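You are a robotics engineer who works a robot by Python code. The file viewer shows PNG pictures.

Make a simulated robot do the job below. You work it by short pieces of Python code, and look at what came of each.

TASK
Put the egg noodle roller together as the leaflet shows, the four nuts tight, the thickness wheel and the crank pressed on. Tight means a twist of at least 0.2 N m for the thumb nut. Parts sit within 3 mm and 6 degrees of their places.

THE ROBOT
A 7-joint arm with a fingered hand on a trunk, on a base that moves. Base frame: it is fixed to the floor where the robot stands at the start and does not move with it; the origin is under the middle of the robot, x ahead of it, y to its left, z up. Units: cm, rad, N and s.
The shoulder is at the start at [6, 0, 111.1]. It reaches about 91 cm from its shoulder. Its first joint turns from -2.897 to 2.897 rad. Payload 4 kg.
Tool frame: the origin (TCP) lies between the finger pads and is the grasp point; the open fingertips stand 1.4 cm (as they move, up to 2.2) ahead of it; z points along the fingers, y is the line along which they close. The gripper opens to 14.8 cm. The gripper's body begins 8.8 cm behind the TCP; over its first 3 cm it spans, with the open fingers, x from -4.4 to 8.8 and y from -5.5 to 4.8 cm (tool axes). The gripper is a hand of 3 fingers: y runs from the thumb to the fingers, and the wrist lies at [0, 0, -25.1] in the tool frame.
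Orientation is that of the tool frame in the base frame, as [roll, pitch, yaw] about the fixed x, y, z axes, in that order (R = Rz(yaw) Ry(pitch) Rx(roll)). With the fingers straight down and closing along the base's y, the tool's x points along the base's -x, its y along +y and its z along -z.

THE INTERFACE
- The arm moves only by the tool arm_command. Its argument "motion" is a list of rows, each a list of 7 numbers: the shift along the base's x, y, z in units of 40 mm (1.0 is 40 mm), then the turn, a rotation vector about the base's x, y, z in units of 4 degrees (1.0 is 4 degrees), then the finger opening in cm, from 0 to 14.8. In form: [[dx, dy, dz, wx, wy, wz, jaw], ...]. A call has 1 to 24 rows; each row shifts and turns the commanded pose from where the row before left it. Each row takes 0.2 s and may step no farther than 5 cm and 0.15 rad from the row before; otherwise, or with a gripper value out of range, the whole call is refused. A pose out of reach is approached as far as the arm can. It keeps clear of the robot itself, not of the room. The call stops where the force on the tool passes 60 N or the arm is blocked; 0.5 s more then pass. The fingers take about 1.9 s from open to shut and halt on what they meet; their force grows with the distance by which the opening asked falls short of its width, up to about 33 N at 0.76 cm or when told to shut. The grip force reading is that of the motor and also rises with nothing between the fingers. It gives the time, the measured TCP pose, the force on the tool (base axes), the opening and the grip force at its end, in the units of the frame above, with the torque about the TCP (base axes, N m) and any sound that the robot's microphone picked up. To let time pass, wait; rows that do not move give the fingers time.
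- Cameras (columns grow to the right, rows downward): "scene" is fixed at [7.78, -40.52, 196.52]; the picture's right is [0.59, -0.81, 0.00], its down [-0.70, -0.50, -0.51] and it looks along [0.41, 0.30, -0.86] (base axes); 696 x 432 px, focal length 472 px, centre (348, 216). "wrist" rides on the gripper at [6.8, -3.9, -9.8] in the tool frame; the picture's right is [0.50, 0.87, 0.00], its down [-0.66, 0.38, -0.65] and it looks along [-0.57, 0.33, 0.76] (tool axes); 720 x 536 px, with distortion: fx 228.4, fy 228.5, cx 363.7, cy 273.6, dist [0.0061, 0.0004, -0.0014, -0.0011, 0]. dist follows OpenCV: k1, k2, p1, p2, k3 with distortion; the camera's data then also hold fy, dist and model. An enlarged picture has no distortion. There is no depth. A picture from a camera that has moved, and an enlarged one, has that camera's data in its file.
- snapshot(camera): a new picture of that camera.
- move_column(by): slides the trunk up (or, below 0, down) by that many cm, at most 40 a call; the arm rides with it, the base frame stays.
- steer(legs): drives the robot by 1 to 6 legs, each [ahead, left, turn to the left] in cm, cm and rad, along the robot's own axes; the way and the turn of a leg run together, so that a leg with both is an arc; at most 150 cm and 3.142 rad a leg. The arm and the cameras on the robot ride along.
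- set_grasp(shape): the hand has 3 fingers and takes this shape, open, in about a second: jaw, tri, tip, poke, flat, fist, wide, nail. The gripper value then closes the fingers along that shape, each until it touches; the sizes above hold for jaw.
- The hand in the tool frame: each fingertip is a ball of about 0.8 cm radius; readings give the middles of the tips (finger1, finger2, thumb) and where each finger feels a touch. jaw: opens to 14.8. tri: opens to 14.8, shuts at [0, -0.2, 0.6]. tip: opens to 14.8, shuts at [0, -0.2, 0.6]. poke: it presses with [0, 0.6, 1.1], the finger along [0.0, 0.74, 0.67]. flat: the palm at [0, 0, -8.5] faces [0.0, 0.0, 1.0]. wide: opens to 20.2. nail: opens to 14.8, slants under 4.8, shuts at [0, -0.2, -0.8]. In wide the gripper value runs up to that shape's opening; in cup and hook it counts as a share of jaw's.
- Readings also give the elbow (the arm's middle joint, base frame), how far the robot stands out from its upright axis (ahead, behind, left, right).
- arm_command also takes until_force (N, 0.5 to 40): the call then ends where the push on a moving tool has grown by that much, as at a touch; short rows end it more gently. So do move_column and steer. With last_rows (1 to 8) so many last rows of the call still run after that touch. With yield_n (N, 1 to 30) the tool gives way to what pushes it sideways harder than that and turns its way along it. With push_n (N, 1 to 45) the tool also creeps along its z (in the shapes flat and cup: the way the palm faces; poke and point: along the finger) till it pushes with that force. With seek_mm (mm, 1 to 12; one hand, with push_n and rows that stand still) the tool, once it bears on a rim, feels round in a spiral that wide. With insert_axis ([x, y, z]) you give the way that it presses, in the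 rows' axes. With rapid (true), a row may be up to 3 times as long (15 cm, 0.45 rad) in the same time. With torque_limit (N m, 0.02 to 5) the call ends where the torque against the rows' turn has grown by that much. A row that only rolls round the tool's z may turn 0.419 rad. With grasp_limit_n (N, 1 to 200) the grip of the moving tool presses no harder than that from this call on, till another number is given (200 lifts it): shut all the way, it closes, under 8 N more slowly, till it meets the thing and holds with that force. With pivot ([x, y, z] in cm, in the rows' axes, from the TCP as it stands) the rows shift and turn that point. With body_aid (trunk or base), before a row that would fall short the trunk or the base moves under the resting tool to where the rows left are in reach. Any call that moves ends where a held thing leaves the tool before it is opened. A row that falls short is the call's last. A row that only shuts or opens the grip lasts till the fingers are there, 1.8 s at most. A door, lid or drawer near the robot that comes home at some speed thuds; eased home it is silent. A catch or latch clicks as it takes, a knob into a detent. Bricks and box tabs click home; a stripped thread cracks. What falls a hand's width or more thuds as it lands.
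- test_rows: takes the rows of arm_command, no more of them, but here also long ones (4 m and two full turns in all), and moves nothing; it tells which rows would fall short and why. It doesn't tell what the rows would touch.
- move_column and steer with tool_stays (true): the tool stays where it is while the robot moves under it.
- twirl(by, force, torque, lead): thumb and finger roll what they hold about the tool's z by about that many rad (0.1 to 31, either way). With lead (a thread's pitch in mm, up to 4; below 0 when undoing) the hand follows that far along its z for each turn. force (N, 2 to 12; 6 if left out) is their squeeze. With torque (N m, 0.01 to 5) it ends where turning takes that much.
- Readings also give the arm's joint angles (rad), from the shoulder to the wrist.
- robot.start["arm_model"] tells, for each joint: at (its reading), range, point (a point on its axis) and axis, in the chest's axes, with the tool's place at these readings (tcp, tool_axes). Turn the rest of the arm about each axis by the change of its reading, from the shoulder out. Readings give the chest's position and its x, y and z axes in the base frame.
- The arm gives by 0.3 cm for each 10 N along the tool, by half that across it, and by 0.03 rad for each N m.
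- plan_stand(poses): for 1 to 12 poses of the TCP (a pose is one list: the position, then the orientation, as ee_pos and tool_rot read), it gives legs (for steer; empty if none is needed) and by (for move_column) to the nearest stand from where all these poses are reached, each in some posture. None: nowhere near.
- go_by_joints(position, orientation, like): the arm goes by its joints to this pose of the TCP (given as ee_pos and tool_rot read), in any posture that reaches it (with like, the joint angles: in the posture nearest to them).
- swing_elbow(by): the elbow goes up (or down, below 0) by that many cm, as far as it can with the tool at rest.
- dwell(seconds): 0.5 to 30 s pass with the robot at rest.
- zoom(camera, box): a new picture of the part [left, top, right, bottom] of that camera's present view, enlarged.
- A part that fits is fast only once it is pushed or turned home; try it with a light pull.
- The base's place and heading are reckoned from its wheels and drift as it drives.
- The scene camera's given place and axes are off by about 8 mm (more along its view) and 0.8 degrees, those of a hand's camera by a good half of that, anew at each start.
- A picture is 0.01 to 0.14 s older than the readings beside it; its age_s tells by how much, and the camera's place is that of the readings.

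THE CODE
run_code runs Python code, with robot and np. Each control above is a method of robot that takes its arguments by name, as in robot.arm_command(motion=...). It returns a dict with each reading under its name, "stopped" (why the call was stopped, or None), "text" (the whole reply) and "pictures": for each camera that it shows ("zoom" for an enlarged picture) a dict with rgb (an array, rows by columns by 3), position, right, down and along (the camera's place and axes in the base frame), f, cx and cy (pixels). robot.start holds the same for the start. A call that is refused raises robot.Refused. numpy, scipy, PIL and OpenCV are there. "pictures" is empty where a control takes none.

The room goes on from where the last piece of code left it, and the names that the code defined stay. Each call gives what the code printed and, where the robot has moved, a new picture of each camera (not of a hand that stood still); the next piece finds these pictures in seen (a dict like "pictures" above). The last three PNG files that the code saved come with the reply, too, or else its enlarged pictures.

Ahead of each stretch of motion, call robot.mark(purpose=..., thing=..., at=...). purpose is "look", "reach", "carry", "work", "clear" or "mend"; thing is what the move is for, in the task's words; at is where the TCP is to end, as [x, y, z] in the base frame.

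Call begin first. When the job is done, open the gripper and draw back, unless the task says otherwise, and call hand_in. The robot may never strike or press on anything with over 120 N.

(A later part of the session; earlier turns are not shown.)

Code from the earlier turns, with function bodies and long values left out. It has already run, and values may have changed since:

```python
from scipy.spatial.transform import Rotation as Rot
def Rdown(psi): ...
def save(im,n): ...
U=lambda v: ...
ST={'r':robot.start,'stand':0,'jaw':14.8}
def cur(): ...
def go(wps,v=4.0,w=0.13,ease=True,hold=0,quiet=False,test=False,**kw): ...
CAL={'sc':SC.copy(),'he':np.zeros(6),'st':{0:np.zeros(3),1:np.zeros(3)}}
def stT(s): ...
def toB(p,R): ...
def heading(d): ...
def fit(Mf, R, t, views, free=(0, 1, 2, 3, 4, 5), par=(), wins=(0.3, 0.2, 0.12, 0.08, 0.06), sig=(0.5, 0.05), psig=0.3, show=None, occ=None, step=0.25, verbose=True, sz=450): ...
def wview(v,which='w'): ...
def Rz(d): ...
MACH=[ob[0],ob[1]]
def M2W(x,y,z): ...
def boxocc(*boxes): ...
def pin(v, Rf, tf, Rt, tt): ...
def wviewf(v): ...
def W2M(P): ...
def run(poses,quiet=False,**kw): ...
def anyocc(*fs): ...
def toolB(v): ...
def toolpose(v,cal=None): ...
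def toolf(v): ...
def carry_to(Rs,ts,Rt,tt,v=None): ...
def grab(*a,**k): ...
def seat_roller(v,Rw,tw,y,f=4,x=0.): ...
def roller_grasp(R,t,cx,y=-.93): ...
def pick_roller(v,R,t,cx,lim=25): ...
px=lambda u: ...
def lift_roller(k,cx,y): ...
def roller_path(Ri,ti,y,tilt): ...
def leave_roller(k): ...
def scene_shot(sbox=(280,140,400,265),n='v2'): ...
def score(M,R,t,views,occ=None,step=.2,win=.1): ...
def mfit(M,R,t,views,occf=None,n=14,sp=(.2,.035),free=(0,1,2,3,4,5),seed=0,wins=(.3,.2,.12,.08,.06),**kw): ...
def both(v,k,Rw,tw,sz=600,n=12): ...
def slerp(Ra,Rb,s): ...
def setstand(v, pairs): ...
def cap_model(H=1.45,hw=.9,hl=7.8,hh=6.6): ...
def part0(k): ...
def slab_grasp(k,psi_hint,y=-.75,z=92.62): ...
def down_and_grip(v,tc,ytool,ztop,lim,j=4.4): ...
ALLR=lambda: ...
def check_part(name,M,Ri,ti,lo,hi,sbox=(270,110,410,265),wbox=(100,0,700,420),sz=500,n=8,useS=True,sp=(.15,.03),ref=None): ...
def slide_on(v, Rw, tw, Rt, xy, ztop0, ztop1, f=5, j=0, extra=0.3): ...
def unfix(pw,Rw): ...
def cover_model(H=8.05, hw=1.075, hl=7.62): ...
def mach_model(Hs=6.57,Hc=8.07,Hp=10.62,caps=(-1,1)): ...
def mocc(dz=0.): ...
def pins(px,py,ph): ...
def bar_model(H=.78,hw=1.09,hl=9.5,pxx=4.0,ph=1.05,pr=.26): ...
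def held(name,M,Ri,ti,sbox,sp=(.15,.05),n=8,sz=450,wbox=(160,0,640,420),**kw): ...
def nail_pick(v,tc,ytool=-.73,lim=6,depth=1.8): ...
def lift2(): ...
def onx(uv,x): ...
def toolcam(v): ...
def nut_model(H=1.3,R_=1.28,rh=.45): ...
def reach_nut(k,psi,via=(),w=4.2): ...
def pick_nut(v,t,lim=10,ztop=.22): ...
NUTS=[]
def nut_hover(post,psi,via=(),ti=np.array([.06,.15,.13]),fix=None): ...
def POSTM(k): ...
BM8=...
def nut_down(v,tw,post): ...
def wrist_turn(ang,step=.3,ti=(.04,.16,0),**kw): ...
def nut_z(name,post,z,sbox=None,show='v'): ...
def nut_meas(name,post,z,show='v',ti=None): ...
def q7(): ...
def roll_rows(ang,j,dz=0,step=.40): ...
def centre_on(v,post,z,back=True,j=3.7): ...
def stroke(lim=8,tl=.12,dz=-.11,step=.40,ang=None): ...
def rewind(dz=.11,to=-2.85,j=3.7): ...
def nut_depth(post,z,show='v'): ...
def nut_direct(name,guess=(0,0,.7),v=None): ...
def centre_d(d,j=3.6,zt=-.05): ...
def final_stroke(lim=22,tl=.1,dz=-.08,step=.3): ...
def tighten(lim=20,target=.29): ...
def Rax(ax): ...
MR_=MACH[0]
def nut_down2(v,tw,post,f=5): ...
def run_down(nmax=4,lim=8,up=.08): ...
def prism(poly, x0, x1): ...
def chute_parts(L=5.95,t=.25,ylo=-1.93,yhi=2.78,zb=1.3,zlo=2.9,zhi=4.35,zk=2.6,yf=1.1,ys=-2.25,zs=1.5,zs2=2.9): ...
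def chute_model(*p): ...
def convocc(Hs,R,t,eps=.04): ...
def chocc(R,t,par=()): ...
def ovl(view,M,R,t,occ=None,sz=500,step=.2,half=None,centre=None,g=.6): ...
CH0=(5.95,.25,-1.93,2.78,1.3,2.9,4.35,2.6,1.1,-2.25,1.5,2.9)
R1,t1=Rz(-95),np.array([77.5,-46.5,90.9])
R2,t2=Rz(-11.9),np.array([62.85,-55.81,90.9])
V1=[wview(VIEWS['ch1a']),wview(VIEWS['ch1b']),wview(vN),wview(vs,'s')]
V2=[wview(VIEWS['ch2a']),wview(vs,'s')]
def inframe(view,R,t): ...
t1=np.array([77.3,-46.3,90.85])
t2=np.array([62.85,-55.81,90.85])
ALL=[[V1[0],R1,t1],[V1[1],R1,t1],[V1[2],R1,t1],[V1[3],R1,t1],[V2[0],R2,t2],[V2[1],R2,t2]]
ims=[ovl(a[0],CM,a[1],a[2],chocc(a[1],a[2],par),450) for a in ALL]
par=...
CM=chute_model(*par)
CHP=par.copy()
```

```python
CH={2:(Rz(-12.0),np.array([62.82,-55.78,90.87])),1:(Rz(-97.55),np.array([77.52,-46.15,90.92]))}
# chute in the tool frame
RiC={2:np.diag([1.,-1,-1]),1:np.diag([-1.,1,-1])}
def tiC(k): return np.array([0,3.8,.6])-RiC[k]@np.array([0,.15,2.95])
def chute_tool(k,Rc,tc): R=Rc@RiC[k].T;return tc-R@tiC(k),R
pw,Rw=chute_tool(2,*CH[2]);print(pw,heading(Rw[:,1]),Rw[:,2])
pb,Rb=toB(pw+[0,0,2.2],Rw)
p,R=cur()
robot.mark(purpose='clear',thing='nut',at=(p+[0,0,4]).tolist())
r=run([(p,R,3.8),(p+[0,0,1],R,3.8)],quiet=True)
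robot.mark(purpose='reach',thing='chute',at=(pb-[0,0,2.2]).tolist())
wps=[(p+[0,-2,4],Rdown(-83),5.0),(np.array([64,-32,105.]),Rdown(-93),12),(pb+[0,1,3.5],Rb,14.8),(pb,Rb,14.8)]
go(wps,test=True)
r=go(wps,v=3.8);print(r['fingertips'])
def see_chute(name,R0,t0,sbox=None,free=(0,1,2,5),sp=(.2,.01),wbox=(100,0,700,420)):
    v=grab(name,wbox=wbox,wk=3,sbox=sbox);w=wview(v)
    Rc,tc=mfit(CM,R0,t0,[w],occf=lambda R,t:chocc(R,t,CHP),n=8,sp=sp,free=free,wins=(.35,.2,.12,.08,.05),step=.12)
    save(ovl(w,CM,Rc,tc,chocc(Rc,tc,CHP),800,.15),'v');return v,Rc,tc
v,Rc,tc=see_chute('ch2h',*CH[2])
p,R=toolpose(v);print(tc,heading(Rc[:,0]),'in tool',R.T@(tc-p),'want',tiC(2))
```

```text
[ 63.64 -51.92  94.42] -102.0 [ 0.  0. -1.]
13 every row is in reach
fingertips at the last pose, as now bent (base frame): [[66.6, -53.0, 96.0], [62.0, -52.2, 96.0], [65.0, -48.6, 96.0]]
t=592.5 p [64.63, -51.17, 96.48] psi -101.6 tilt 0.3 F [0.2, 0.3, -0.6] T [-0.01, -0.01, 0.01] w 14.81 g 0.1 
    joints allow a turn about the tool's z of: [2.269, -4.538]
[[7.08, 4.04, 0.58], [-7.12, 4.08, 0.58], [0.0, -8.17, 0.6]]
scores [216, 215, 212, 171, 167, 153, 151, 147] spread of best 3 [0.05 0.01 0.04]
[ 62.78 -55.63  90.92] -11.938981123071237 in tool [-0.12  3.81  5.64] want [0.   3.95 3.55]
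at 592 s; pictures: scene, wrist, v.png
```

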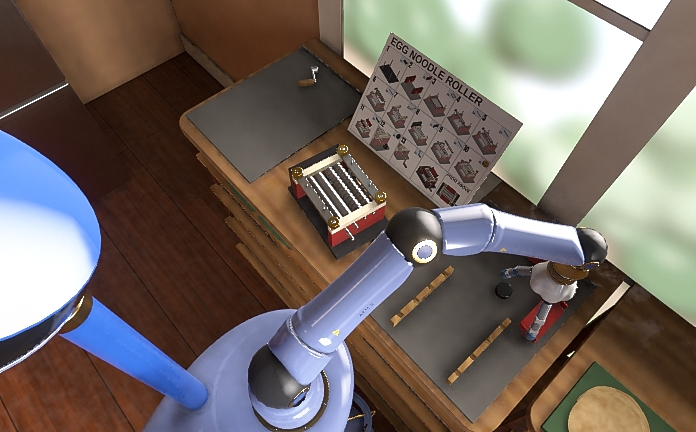

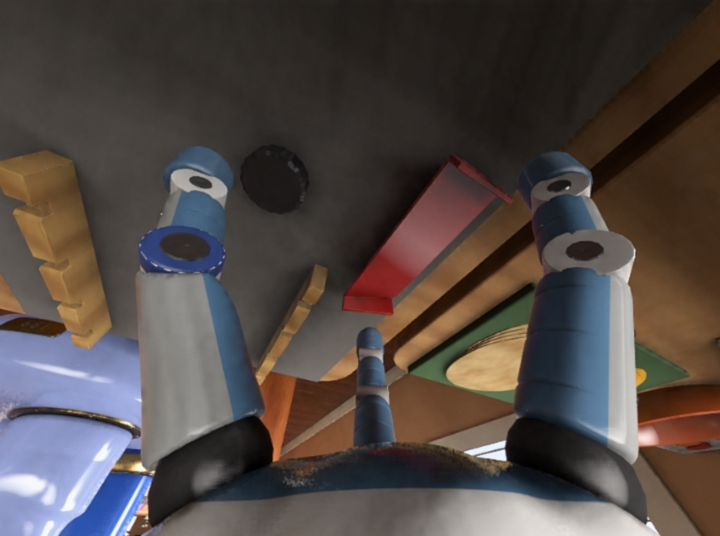

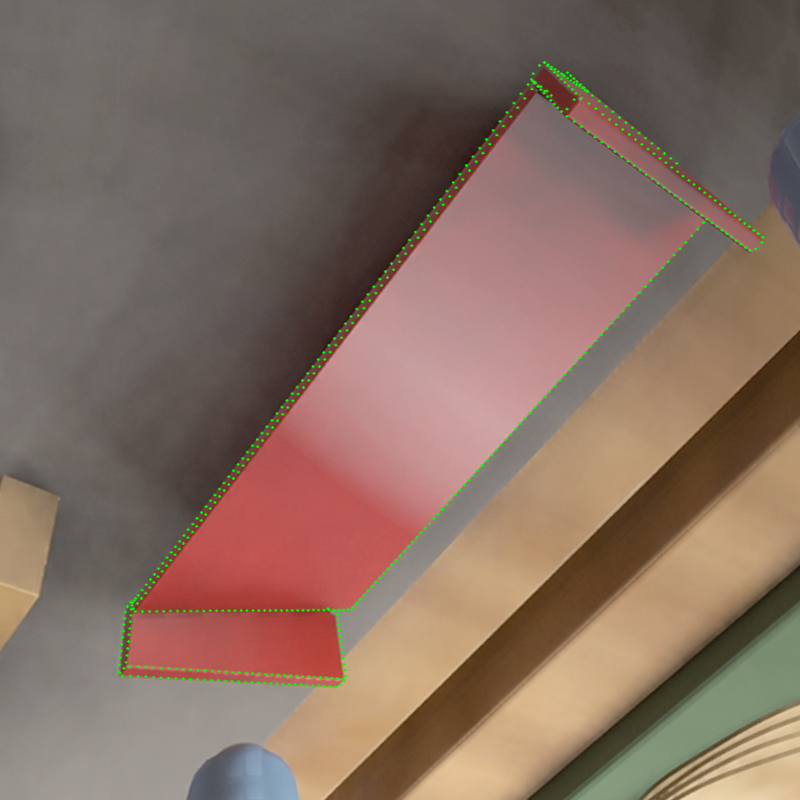

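```python
vw=grab('whb',wbox=(220,120,340,240),wk=6)
def take_chute(k,v,Rc,tc,lim=10):
    pw,Rw=chute_tool(k,Rz(heading(Rc[:,0])),tc)
    p,R=toolpose(v);p0,R0=cur();S_=stT(CAL['st'][ST['stand']])[0]
    pn=p0+S_.T@(pw-p);Rn=S_.T@Rw@R.T@S_@R0;dz=p0[2]-pn[2]
    r=run([(pn+[0,0,dz*s],Rn,14.8) for s in(.85,.6,.35,.15,0)],until_force=3)
    if r['stopped']: return r
    y=Rn[:,1]
    r=run([(pn,Rn,14.1),(pn+y*.05,Rn,13.6),(pn+y*.15,Rn,12.9),(pn+y*.15,Rn,12.9),(pn+y*.15,Rn,12.9)],grasp_limit_n=lim);print(r['fingertips']);return r
r=take_chute(2,v,Rc,tc)
p,R=toolpose(dict(v,r=ST['r']))
v,Rc,tc=see_chute('ch2g',Rc,tc,free=(0,1,2,3,4,5),sp=(.1,.02))
p,R=toolpose(v);print('in tool',R.T@(tc-p),np.degrees(Rot.from_matrix(R.T@Rc@RiC[2].T).as_rotvec()),'tips in chute',[(Rc.T@(p+R@np.array(f)-tc)).round(2) for f in ST['r']['fingertips']])
```

```text
t=593.9 p [64.46, -51.1, 94.59] psi -101.3 tilt 0.1 F [-0.9, 0.2, 0.4] T [-0.02, 0.0, 0.02] w 14.81 g 0.0 
    joints allow a turn about the tool's z of: [2.443, -4.538]
t=595.7 p [64.37, -51.22, 94.36] psi -101.5 tilt 0.3 F [0.1, 0.1, 1.2] T [-0.03, 0.02, 0.01] w 13.36 g 9.7 
    mean force: [0.36, 0.0, 0.95]
    touch: [[5.95, 3.28, 0.37], [-6.06, 3.19, 0.41], -]
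    joints allow a turn about the tool's z of: [2.443, -4.712]
[[6.51, 3.22, 0.77], [-6.64, 3.22, 0.7], [0.0, -6.41, 0.9]]
scores [134, 134, 132, 131, 122, 115, 95, 57] spread of best 3 [0.06 0.03 0.08]
in tool [-0.01  3.18  3.41] [ 1.95 -0.17  0.42] tips in chute [array([6.52, 0.1 , 2.66]), array([-6.63,  0.01,  2.69]), array([-0.06,  9.67,  2.18])]
at 596 s; pictures: scene, wrist, v.png
```

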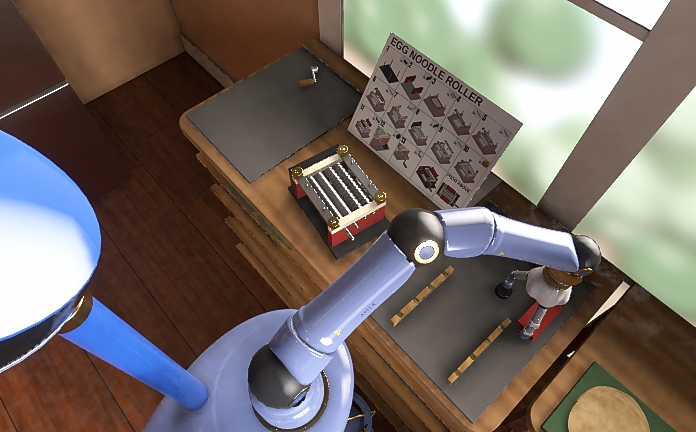

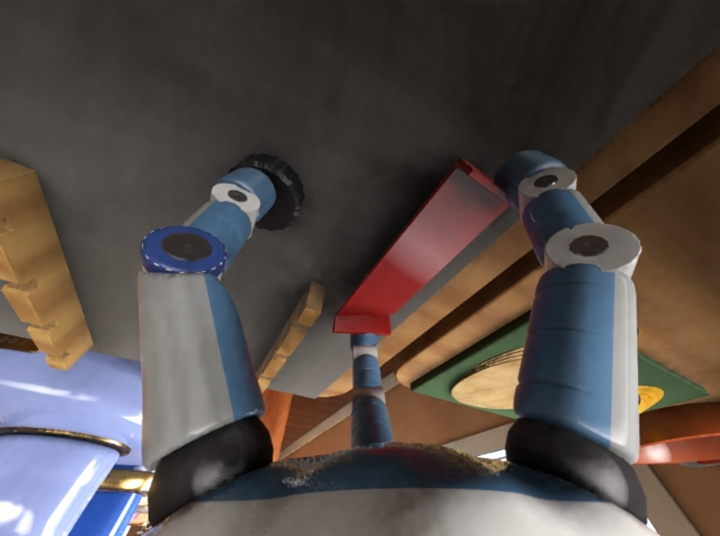

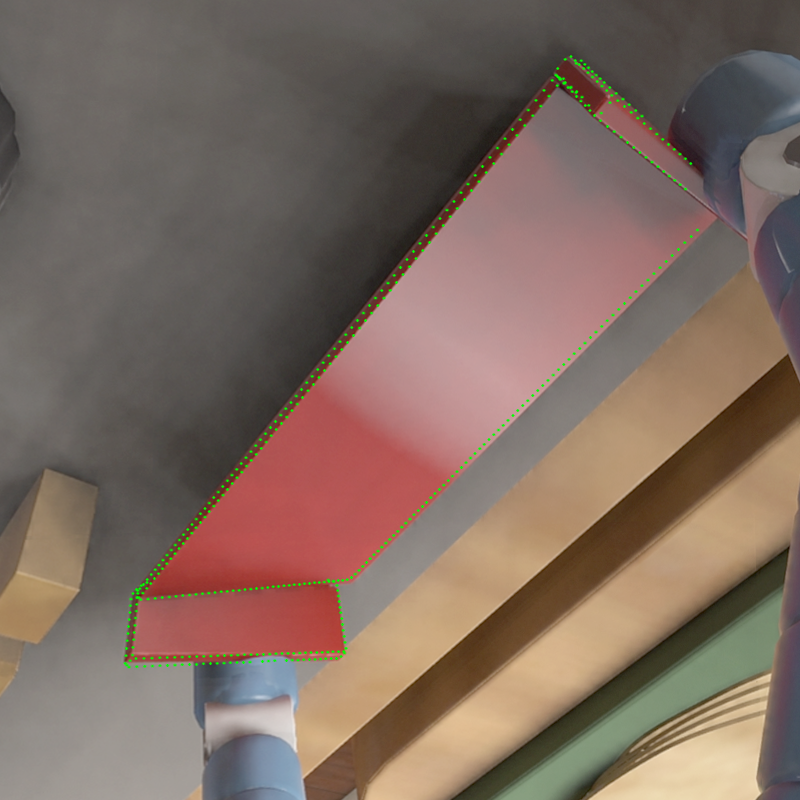

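```python
Ri,ti=R.T@Rc,R.T@(tc-p)
RtC={2:MR_@Rz(180),1:MR_};YC={2:-6.6,1:6.6}
def chute_hover(k,Ri,ti,via,z=11.0):
    Rw=RtC[k]@Ri.T;pw=M2W(0,YC[k],z)-Rw@ti;pb,Rb=unfix(pw,Rw);p,R=cur()
    robot.mark(purpose='carry',thing='chute',at=(pb-[0,0,z-9.03]).tolist())
    wps=list(via)+[(pb+U((p-pb)*[1,1,0])*7+[0,0,2.8],slerp(R,Rb,.93)),(pb+[0,0,.8],Rb),(pb,Rb)]
    go(wps,test=True);return go(wps,v=3.5,w=.11)
def nutocc(): return boxocc(*[(np.eye(3),t_,[-1.3,-1.3,-1.3],[1.3,1.3,.4]) for t_ in NUTS])
CHPL=[]
def chute_check(name,Ri,ti,useS=True,sp=(.1,.02),show=True):
    v=grab(name,wbox=(40,0,700,440),wk=3,sbox=(270,120,410,265));p,R=toolpose(v)
    oc=anyocc(mocc(),nutocc(),convocc([h for m,h in chute_parts(*CHP)],R@Ri,p+R@ti,-.3),*[chocc(*q,CHP) for q in CHPL])
    Rf,tf=fit(BM8,*MACH,[wview(v)],step=.15,occ=oc,free=(0,1,2,5),wins=(.6,.4,.3,.2,.12,.08,.06));pin(v,Rf,tf,*MACH)
    p,R=toolf(v);vs_=[wviewf(v)]+([wview(v,'s')] if useS else [])
    Rc,tc=mfit(CM,R@Ri,p+R@ti,vs_,occf=lambda R,t:chocc(R,t,CHP),n=8,sp=sp,wins=(.25,.15,.1,.06,.04),step=.12)
    print('in tool',R.T@(tc-p),np.degrees(Rot.from_matrix(R.T@Rc@Ri.T).as_rotvec()))
    k=2 if W2M(tc)[1]<0 else 1
    print('chute at',W2M(tc),'rot',np.degrees(Rot.from_matrix(MR_.T@Rc@RtC[k].T@MR_).as_rotvec()))
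    if show: save(np.hstack([ovl(wviewf(v),CM,Rc,tc,chocc(Rc,tc,CHP),500,.15),ovl(wview(v,'s'),CM,Rc,tc,chocc(Rc,tc,CHP),500,.15),ovl(wviewf(v),BM8,*MACH,oc,500,.3)]),'v')
    return v,Rc,tc
p0,R0=cur()
r=chute_hover(2,Ri,ti,[(p0+[0,0,1.5],R0),(p0+[-.5,2,7],Rdown(-98)),(np.array([57,-27,107.5]),Rdown(-62))])
v,Rc,tc=chute_check('ch2p',Ri,ti,useS=False)
```

```text
18 every row is in reach
fingertips at the last pose, as now bent (base frame): [[56.4, 9.3, 105.5], [51.8, -3.0, 105.6], [45.1, 6.5, 105.1]]
t=600.3 p [51.07, 4.43, 105.93] psi -20.3 tilt 2.3 F [-0.7, -0.8, -0.1] T [0.02, 0.01, -0.03] w 13.34 g 10.1 
    touch: [[5.93, 3.26, 0.4], [-5.96, 3.21, 0.32], -]
    joints allow a turn about the tool's z of: [2.967, -4.014]
fit: n 1215 inl 0.91 t [59.81  0.02 91.67] dt [-0.17 -0.1   0.06] drot [ 0.    0.   -0.05] par [] sd [0.01, 0.01, 0.01, 0.04]
scores [201, 193, 193, 185, 176, 164, 133, 123] spread of best 3 [0.03 0.1  0.08]
in tool [-0.12  3.27  3.52] [-0.3  -0.58  0.33]
chute at [-0.2  -6.45 10.96] rot [ 0.58 -0.79 -0.22]
at 600 s; pictures: scene, wrist, v.png
```

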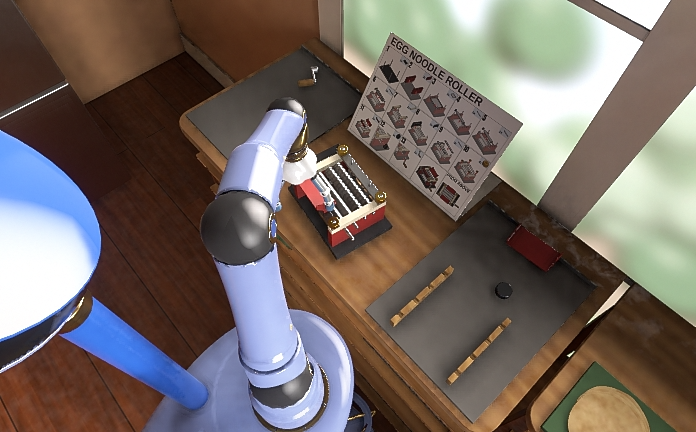

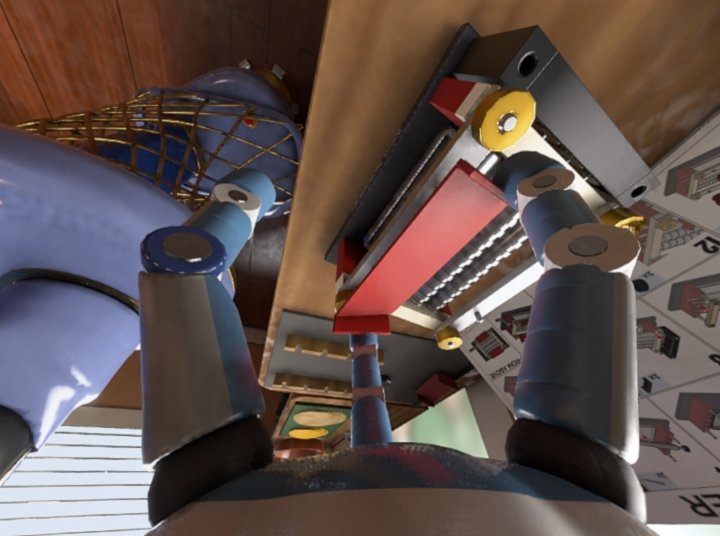

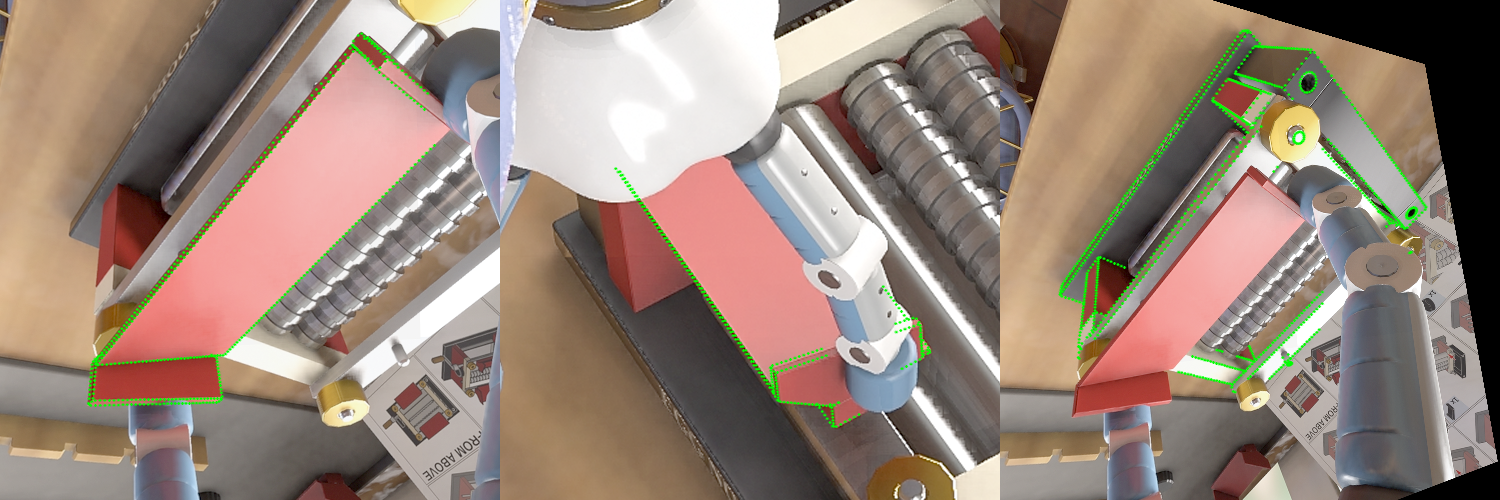

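```python
Rc2,tc2=mfit(CM,Rc,tc,[wviewf(v),wview(v,'s')],occf=lambda R,t:chocc(R,t,CHP),n=6,sp=(.06,.01),wins=(.15,.1,.06,.04),step=.12)
print('chute at',W2M(tc2),'rot',np.degrees(Rot.from_matrix(MR_.T@Rc2@RtC[2].T@MR_).as_rotvec()))
def chute_down(k,v,Rc,tc,f=4,dxy=(0,0)):
    pn,Rn=carry_to(Rc,tc,RtC[k],M2W(dxy[0],YC[k]+dxy[1],10.3),v);j=ST['jaw']
    r=run([(pn+[0,0,.3],Rn,j),(pn+[0,0,.05],Rn,j)]+[(pn-[0,0,z],Rn,j) for z in np.linspace(.1,1.4,11)],until_force=f)
    print('foot at about %.2f (seat 9.03)'%(10.3-(pn[2]-r['ee_pos'][2])),r['fingertips']);return r
p,R=toolf(v);Ri,ti=R.T@Rc2,R.T@(tc2-p)
r=chute_down(2,v,Rc2,tc2)
v,Rc,tc=chute_check('ch2q',Ri,ti)
```

```text
scores [301, 300, 300, 295, 289, 241] spread of best 3 [0.01 0.01 0.02]
chute at [-0.19 -6.4  10.9 ] rot [ 0.73 -0.89 -0.2 ]
t=603.4 p [50.89, 4.1, 104.17] psi -20.3 tilt 2.0 F [-0.5, 0.9, 0.5] T [-0.03, -0.04, 0.01] w 12.99 g 0.1 
    touch: [[5.97, 3.79, 0.33], [-5.97, 3.81, 0.47], -]
    joints allow a turn about the tool's z of: [2.967, -4.014]
foot at about 9.09 (seat 9.03) [[6.56, 3.84, 0.46], [-6.51, 3.86, 0.58], [0.01, -7.18, 0.51]]
fit: n 981 inl 0.88 t [59.86 -0.01 91.67] dt [-0.13 -0.13  0.06] drot [ 0.    0.   -0.11] par [] sd [0.01, 0.01, 0.01, 0.04]
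scores [232, 227, 215, 215, 201, 198, 195, 161] spread of best 3 [0.38 0.28 0.27]
in tool [-0.24  3.37  3.86] [ 2.3  -2.28  0.34]
chute at [ 0.13 -6.51  8.8 ] rot [-2.04 -2.26 -0.52]
at 604 s; pictures: scene, wrist, v.png
```

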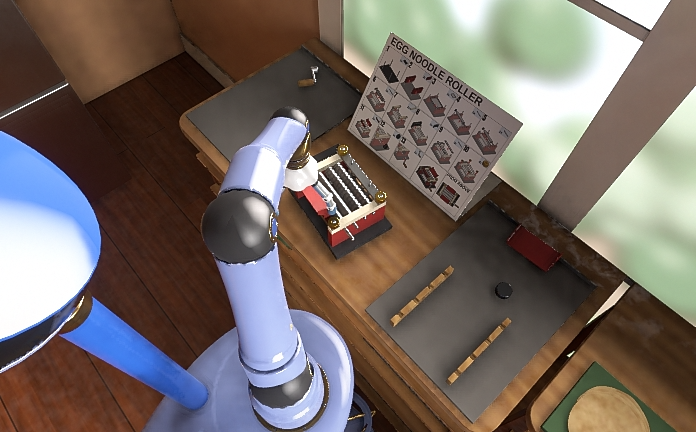

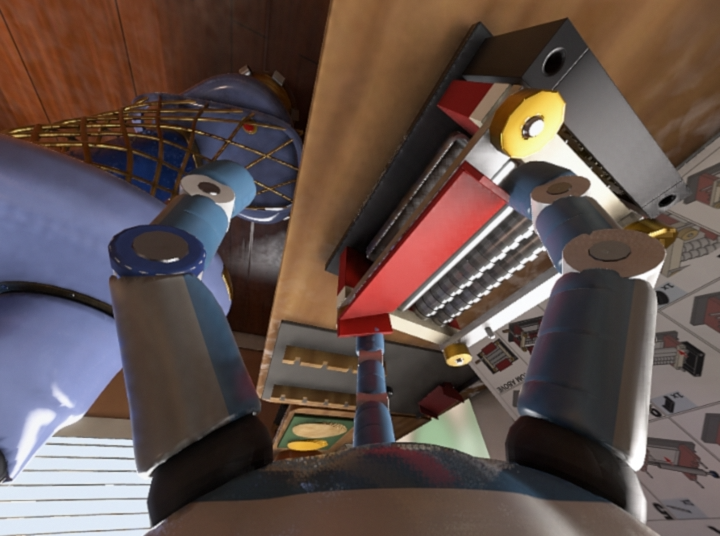

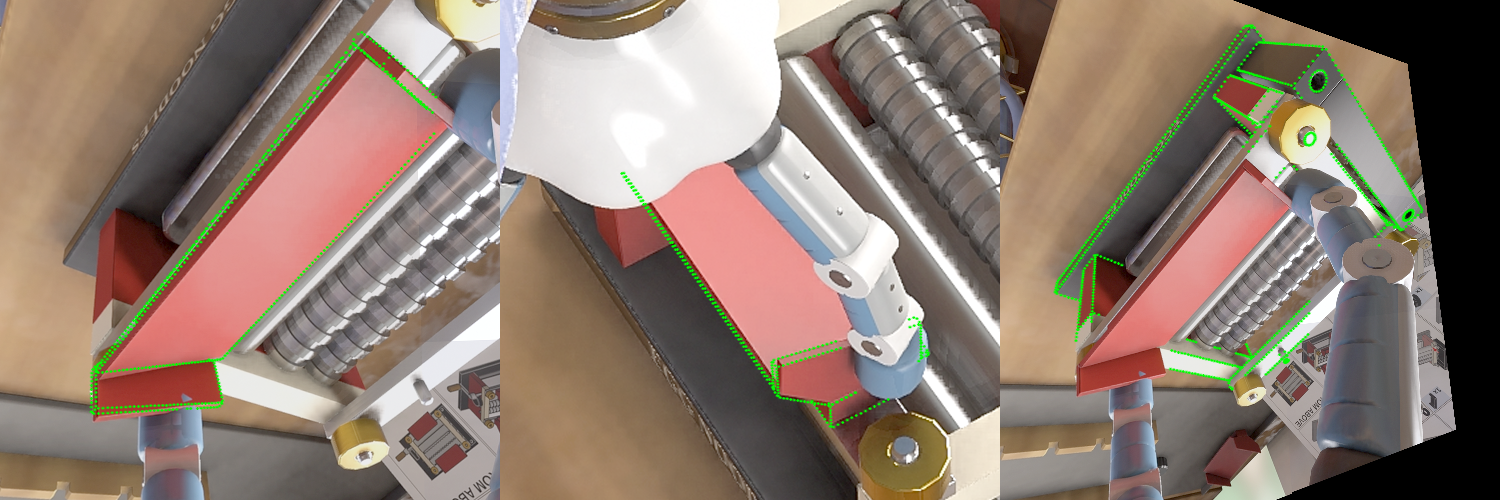

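```python
vs_=[wviewf(v),wview(v,'s')]
for V_ in (vs_,vs_[:1],vs_[1:]):
    Rc,tc=mfit(CM,RtC[2],M2W(0,-6.6,9.03),V_,occf=lambda R,t:anyocc(chocc(R,t,CHP),nutocc()),n=12,sp=(.15,.03),wins=(.25,.15,.1,.06,.04),step=.12)
    print('chute at',W2M(tc),'rot',np.degrees(Rot.from_matrix(MR_.T@Rc@RtC[2].T@MR_).as_rotvec()))
Rc,tc=RtC[2],M2W(0,-6.6,9.03)
save(np.hstack([ovl(vs_[0],CM,Rc,tc,chocc(Rc,tc,CHP),750,.2),ovl(vs_[1],CM,Rc,tc,chocc(Rc,tc,CHP),750,.2,4,M2W(5,-6.6,10.5))]),'v')
```

```text
scores [236, 231, 212, 208, 195, 190, 188, 159] spread of best 3 [0.27 0.3  0.07]
chute at [ 0.23 -6.16  8.87] rot [ 1.9  -3.25 -1.56]
scores [181, 177, 162, 157, 154, 136, 130, 127] spread of best 3 [0.18 0.09 0.18]
chute at [-0.05 -6.69  9.08] rot [-2.3  -0.27  0.17]
scores [107, 100, 100, 99, 90, 88, 88, 82] spread of best 3 [0.34 0.39 0.76]
chute at [-0.3  -6.39  8.47] rot [-3.93 -0.03 -0.26]
at 604 s; pictures: v.png
```

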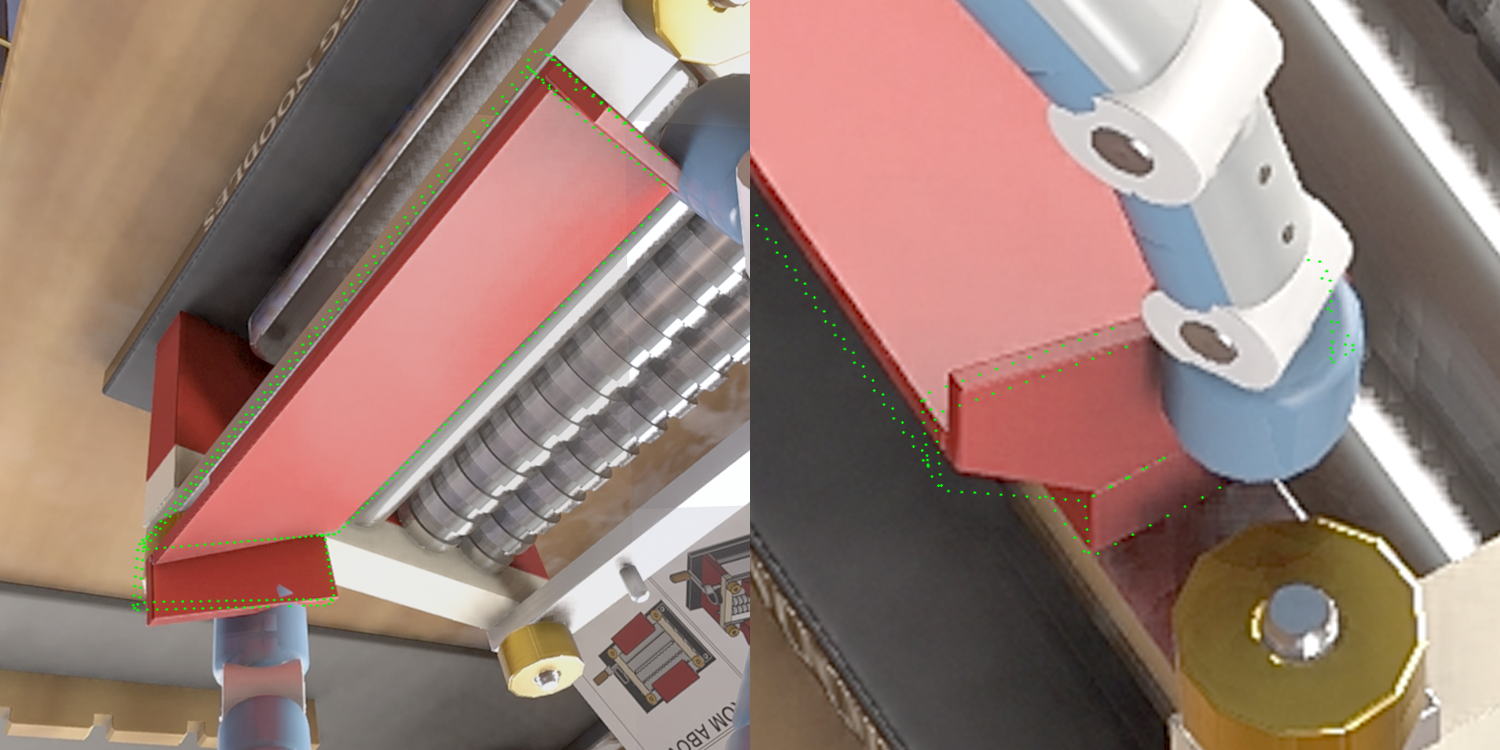

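```python
p0,R0=cur()
robot.mark(purpose='clear',thing='chute',at=(p0+[0,0,3]).tolist())
r=run([(p0,R0,13.9),(p0,R0,14.8),(p0+[0,0,.8],R0,14.8),(p0+[0,0,2.2],R0,14.8)])
def seat_check(name,k):
    v=grab(name,wbox=(40,0,700,440),wk=3,sbox=(270,120,410,265));R0_,t0_=RtC[k],M2W(0,YC[k],9.03)
    oc=anyocc(mocc(),nutocc(),convocc([h for m,h in chute_parts(*CHP)],R0_,t0_,-.3),*[chocc(*q,CHP) for q in CHPL])
    Rf,tf=fit(BM8,*MACH,[wview(v)],step=.15,occ=oc,free=(0,1,2,5),wins=(.6,.4,.3,.2,.12,.08,.06));pin(v,Rf,tf,*MACH)
    vs_=[wviewf(v),wview(v,'s')]
    Rc,tc=mfit(CM,R0_,t0_,vs_,occf=lambda R,t:anyocc(chocc(R,t,CHP),nutocc()),n=8,sp=(.1,.03),wins=(.25,.15,.1,.06,.04),step=.12)
    print('chute at',W2M(tc),'rot',np.degrees(Rot.from_matrix(MR_.T@Rc@RtC[k].T@MR_).as_rotvec()))
    save(np.hstack([ovl(w,CM,R0_,t0_,chocc(R0_,t0_,CHP),700,.2) for w in vs_]),'v');return v,Rc,tc
v,Rc,tc=seat_check('ch2r',2)
```

```text
t=605.5 p [50.87, 4.18, 106.44] psi -20.4 tilt 1.7 F [0.0, -0.8, -1.6] T [0.0, -0.02, 0.01] w 14.71 g 0.2 
    joints allow a turn about the tool's z of: [2.967, -4.014]
fit: n 1012 inl 0.90 t [59.78 -0.02 91.72] dt [-0.2  -0.13  0.11] drot [ 0.    0.   -0.07] par [] sd [0.01, 0.01, 0.01, 0.05]
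scores [343, 342, 342, 326, 323, 201, 195, 159] spread of best 3 [0.01 0.01 0.02]
chute at [-0.01 -6.54  9.02] rot [-0.3  -0.47 -0.34]
at 606 s; pictures: scene, wrist, v.png
```

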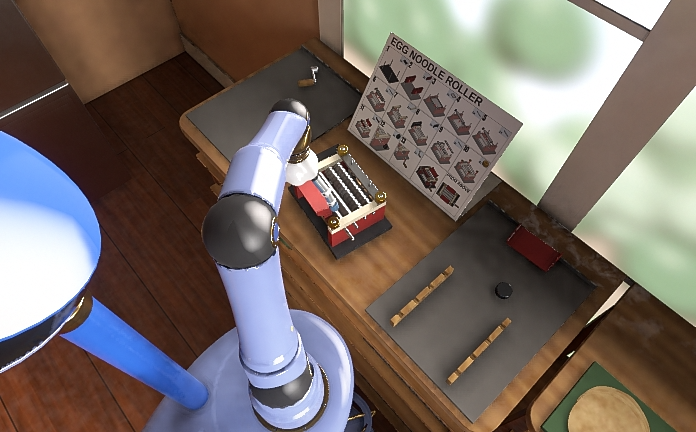

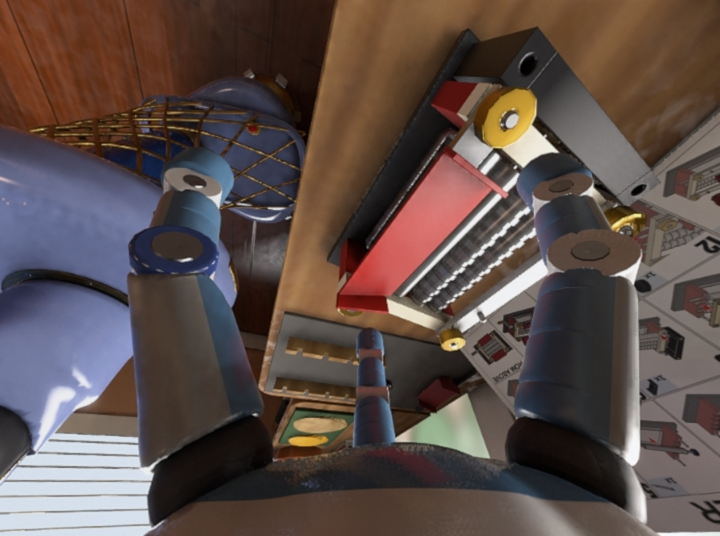

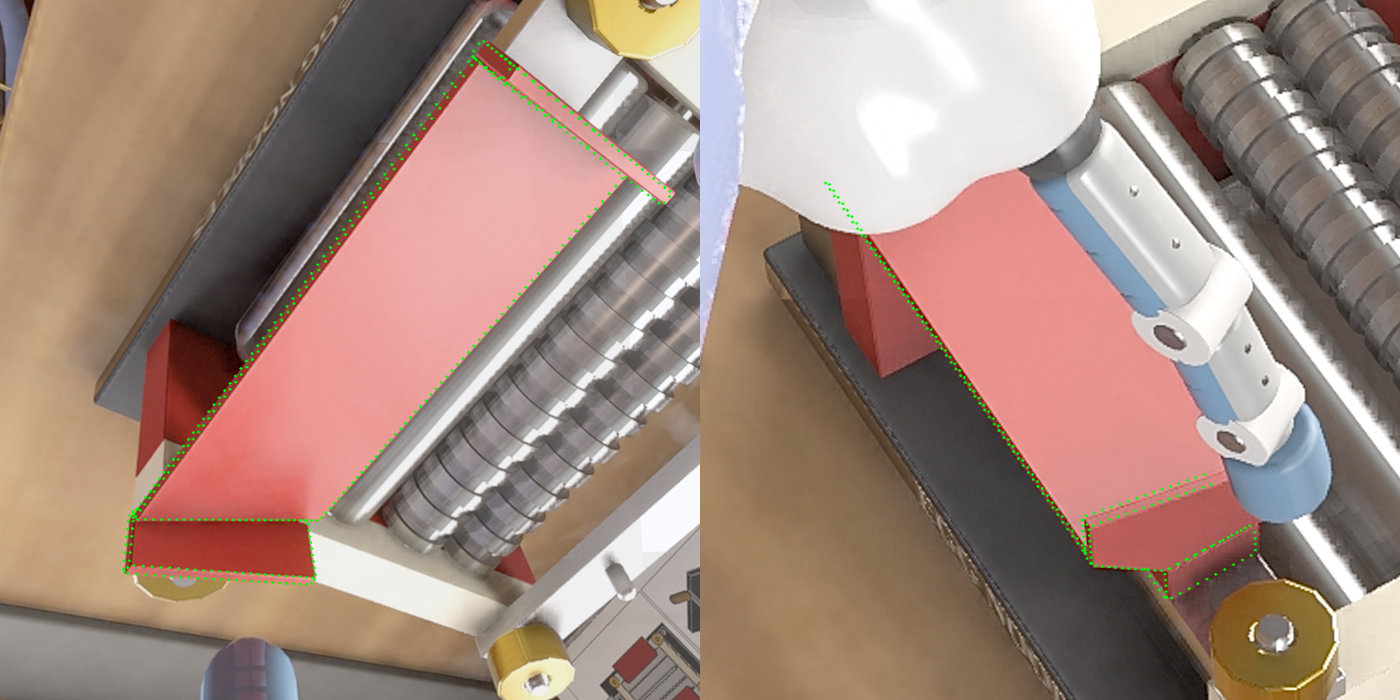

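```python
CHPL.append((RtC[2],M2W(0,-6.56,9.03)))
pw,Rw=chute_tool(1,*CH[1]);pb,Rb=toB(pw+[0,0,2.2],Rw)
p,R=cur()
robot.mark(purpose='reach',thing='chute',at=(pb-[0,0,2.2]).tolist())
wps=[(p+[1,-2.5,2.2],Rdown(-20),14.8),(np.array([62,-22,107.5]),Rdown(-14),14.8),(pb+[-.5,1,3.8],Rb,14.8),(pb,Rb,14.8)]
go(wps,test=True)
r=go(wps,v=3.8);print(r['fingertips'])
v,Rc,tc=see_chute('ch1h',*CH[1])
p,R=toolpose(v);print(tc,heading(Rc[:,0]),'in tool',R.T@(tc-p),'want',tiC(1))
```

```text
16 every row is in reach
fingertips at the last pose, as now bent (base frame): [[79.6, -38.5, 96.0], [77.9, -52.6, 96.0], [66.5, -44.0, 96.0]]
t=609.4 p [74.65, -44.93, 96.55] psi -7.1 tilt 0.1 F [-0.6, -1.0, -0.3] T [0.01, 0.02, 0.02] w 14.71 g 0.2 
    joints allow a turn about the tool's z of: [3.665, -2.793]
[[7.12, 4.11, 0.6], [-7.11, 4.12, 0.61], [0.0, -8.17, 0.52]]
scores [243, 243, 242, 222, 215, 208, 205, 147] spread of best 3 [0. 0. 0.]
[ 77.57 -46.12  90.88] -97.55488476554345 in tool [0.1  3.8  5.67] want [0.   3.65 3.55]
at 609 s; pictures: scene, wrist, v.png
```

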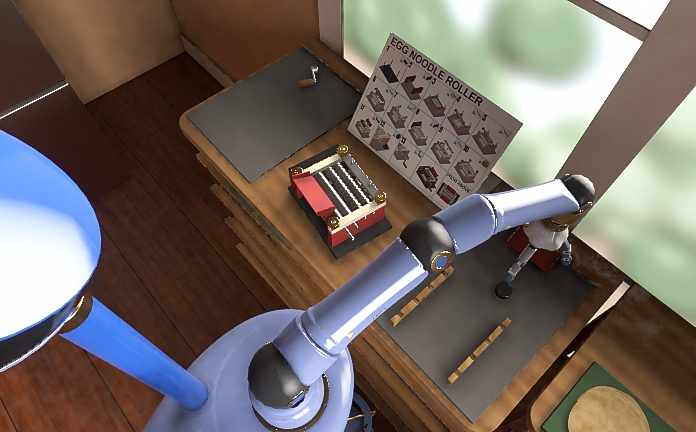

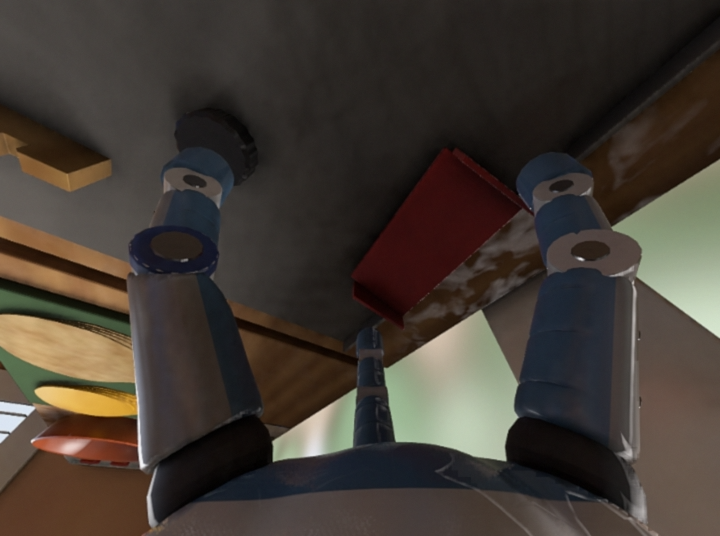

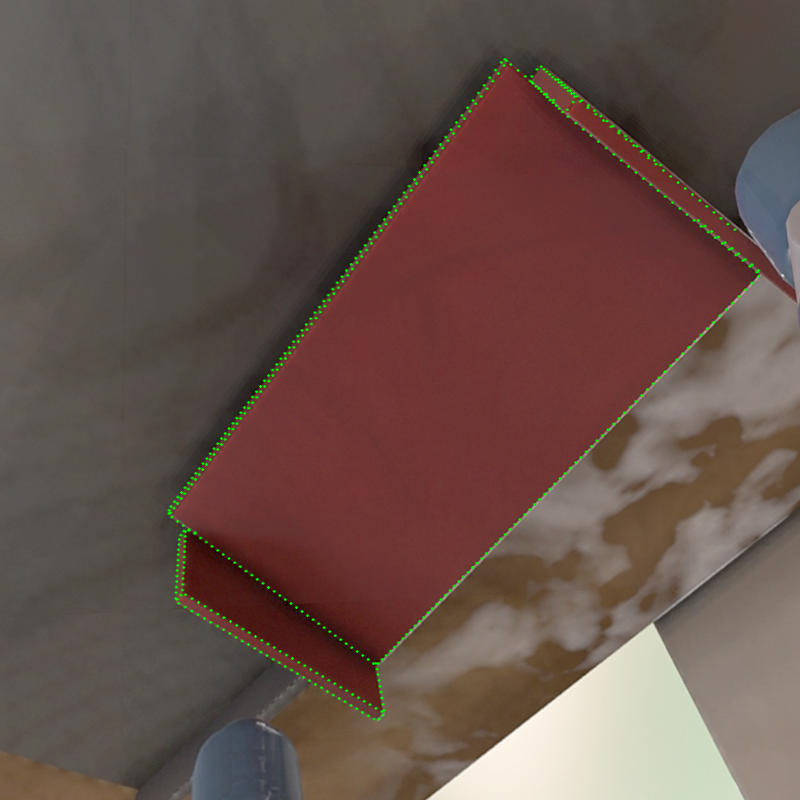

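```python
def take_chute(k,v,Rc,tc,lim=10,j=12.3):
    pw,Rw=chute_tool(k,Rz(heading(Rc[:,0])),tc)
    p,R=toolpose(v);p0,R0=cur();S_=stT(CAL['st'][ST['stand']])[0]
    pn=p0+S_.T@(pw-p);Rn=S_.T@Rw@R.T@S_@R0;dz=p0[2]-pn[2]
    r=run([(pn+[0,0,dz*s],Rn,14.8) for s in(.85,.6,.35,.15,0)],until_force=3)
    if r['stopped']: return r
    y=Rn[:,1]
    r=run([(pn,Rn,14.1),(pn+y*.1,Rn,13.5),(pn+y*.3,Rn,j),(pn+y*.45,Rn,j),(pn+y*.45,Rn,j),(pn+y*.45,Rn,j)],grasp_limit_n=lim);print(r['fingertips']);return r
r=take_chute(1,v,Rc,tc)
v,Rc,tc=see_chute('ch1g',Rc,tc,free=(0,1,2,3,4,5),sp=(.12,.03))
p,R=toolpose(v);print('in tool',R.T@(tc-p),np.degrees(Rot.from_matrix(R.T@Rc@RiC[1].T).as_rotvec()),'tips in chute',[(Rc.T@(p+R@np.array(f)-tc)).round(2) for f in ST['r']['fingertips']])
```

```text
t=610.9 p [74.79, -44.85, 94.56] psi -7.1 tilt 0.2 F [-0.2, -0.4, -0.2] T [0.0, 0.01, 0.01] w 14.71 g 0.1 
    joints allow a turn about the tool's z of: [3.665, -2.793]
t=612.4 p [75.31, -44.96, 94.47] psi -7.1 tilt 0.3 F [0.7, -0.1, 0.9] T [-0.04, -0.08, 0.0] w 13.7 g 10.1 
    mean force: [0.55, 0.25, 1.08]
    touch: [[6.0, 3.45, 0.34], [-6.05, 3.24, 0.17], -]
    joints allow a turn about the tool's z of: [3.491, -2.793]
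[[6.6, 3.26, 0.8], [-6.66, 3.34, 0.83], [-0.02, -6.59, 0.87]]
scores [202, 201, 200, 185, 184, 179, 178, 131] spread of best 3 [0.01 0.01 0.01]
in tool [-0.07  3.    3.57] [ 0.3  -0.19  0.25] tips in chute [array([-6.66,  0.22,  2.79]), array([6.6 , 0.36, 2.71]), array([ 0.  , -9.6 ,  2.65])]
at 614 s; pictures: scene, wrist, v.png
```

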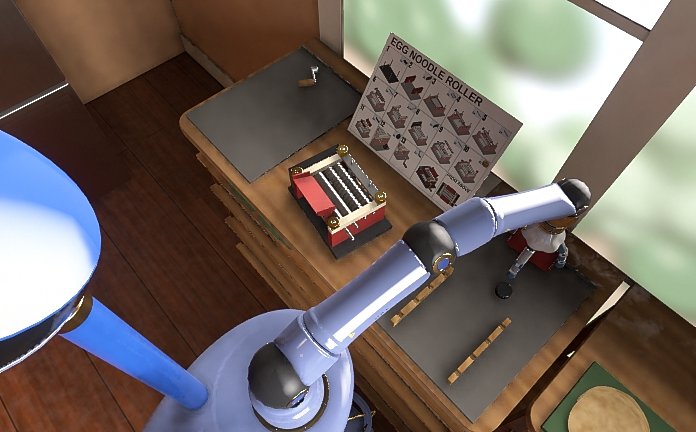

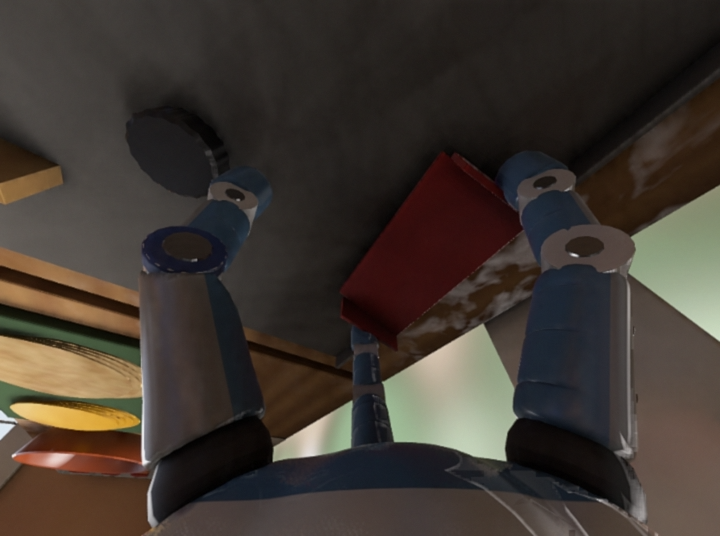

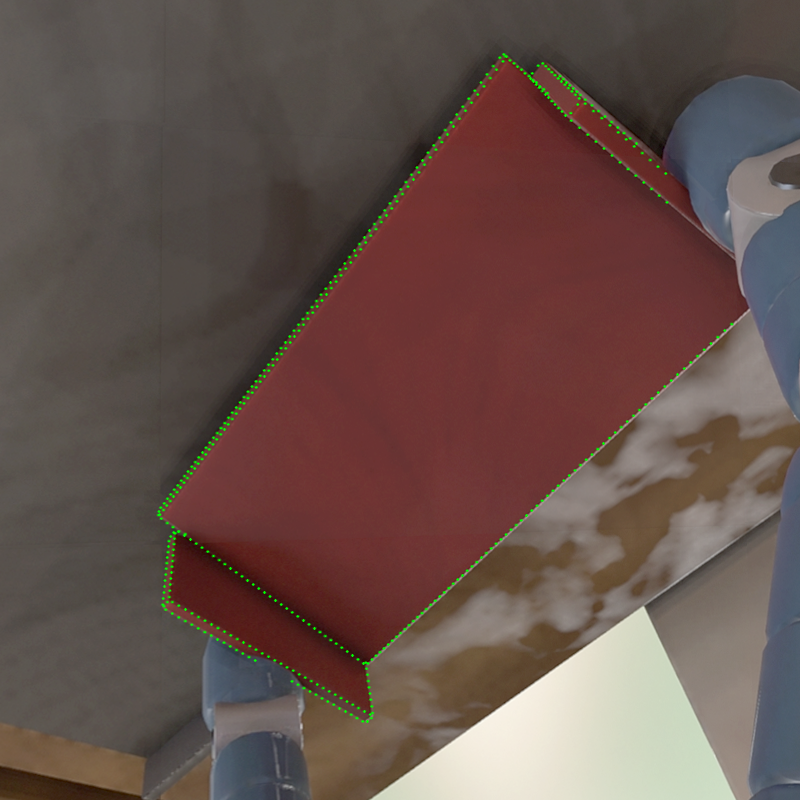

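```python
Ri,ti=R.T@Rc,R.T@(tc-p)
p0,R0=cur()
r=chute_hover(1,Ri,ti,[(p0+[0,0,1.5],R0),(p0+[-1.5,1.5,5.5],Rdown(-8)),(np.array([70.5,-36,105]),Rdown(-11)),(np.array([66,-22,108.8]),Rdown(-16))])
v,Rc,tc=chute_check('ch1p',Ri,ti,useS=True)
```

```text
15 every row is in reach
fingertips at the last pose, as now bent (base frame): [[69.0, 4.6, 105.6], [64.5, -7.8, 105.5], [57.5, 1.8, 105.5]]
t=618.4 p [63.69, -0.54, 106.17] psi -20.0 tilt 0.4 F [0.7, 0.0, -0.5] T [0.05, 0.06, -0.03] w 13.62 g 9.8 
    touch: [[6.05, 3.31, 0.33], [-5.95, 3.38, 0.11], -]
    joints allow a turn about the tool's z of: [2.967, -3.84]
fit: n 408 inl 0.90 t [59.68  0.13 91.78] dt [-0.31  0.01  0.17] drot [ 0.    0.   -0.17] par [] sd [0.02, 0.01, 0.01, 0.08]
scores [391, 390, 386, 384, 372, 371, 355, 268] spread of best 3 [0.   0.   0.01]
in tool [-0.07  2.82  3.56] [ 3.5  -0.25  0.11]
chute at [-0.14  6.67 10.87] rot [-4.15 -0.29  0.52]
at 622 s; pictures: scene, wrist, v.png
```

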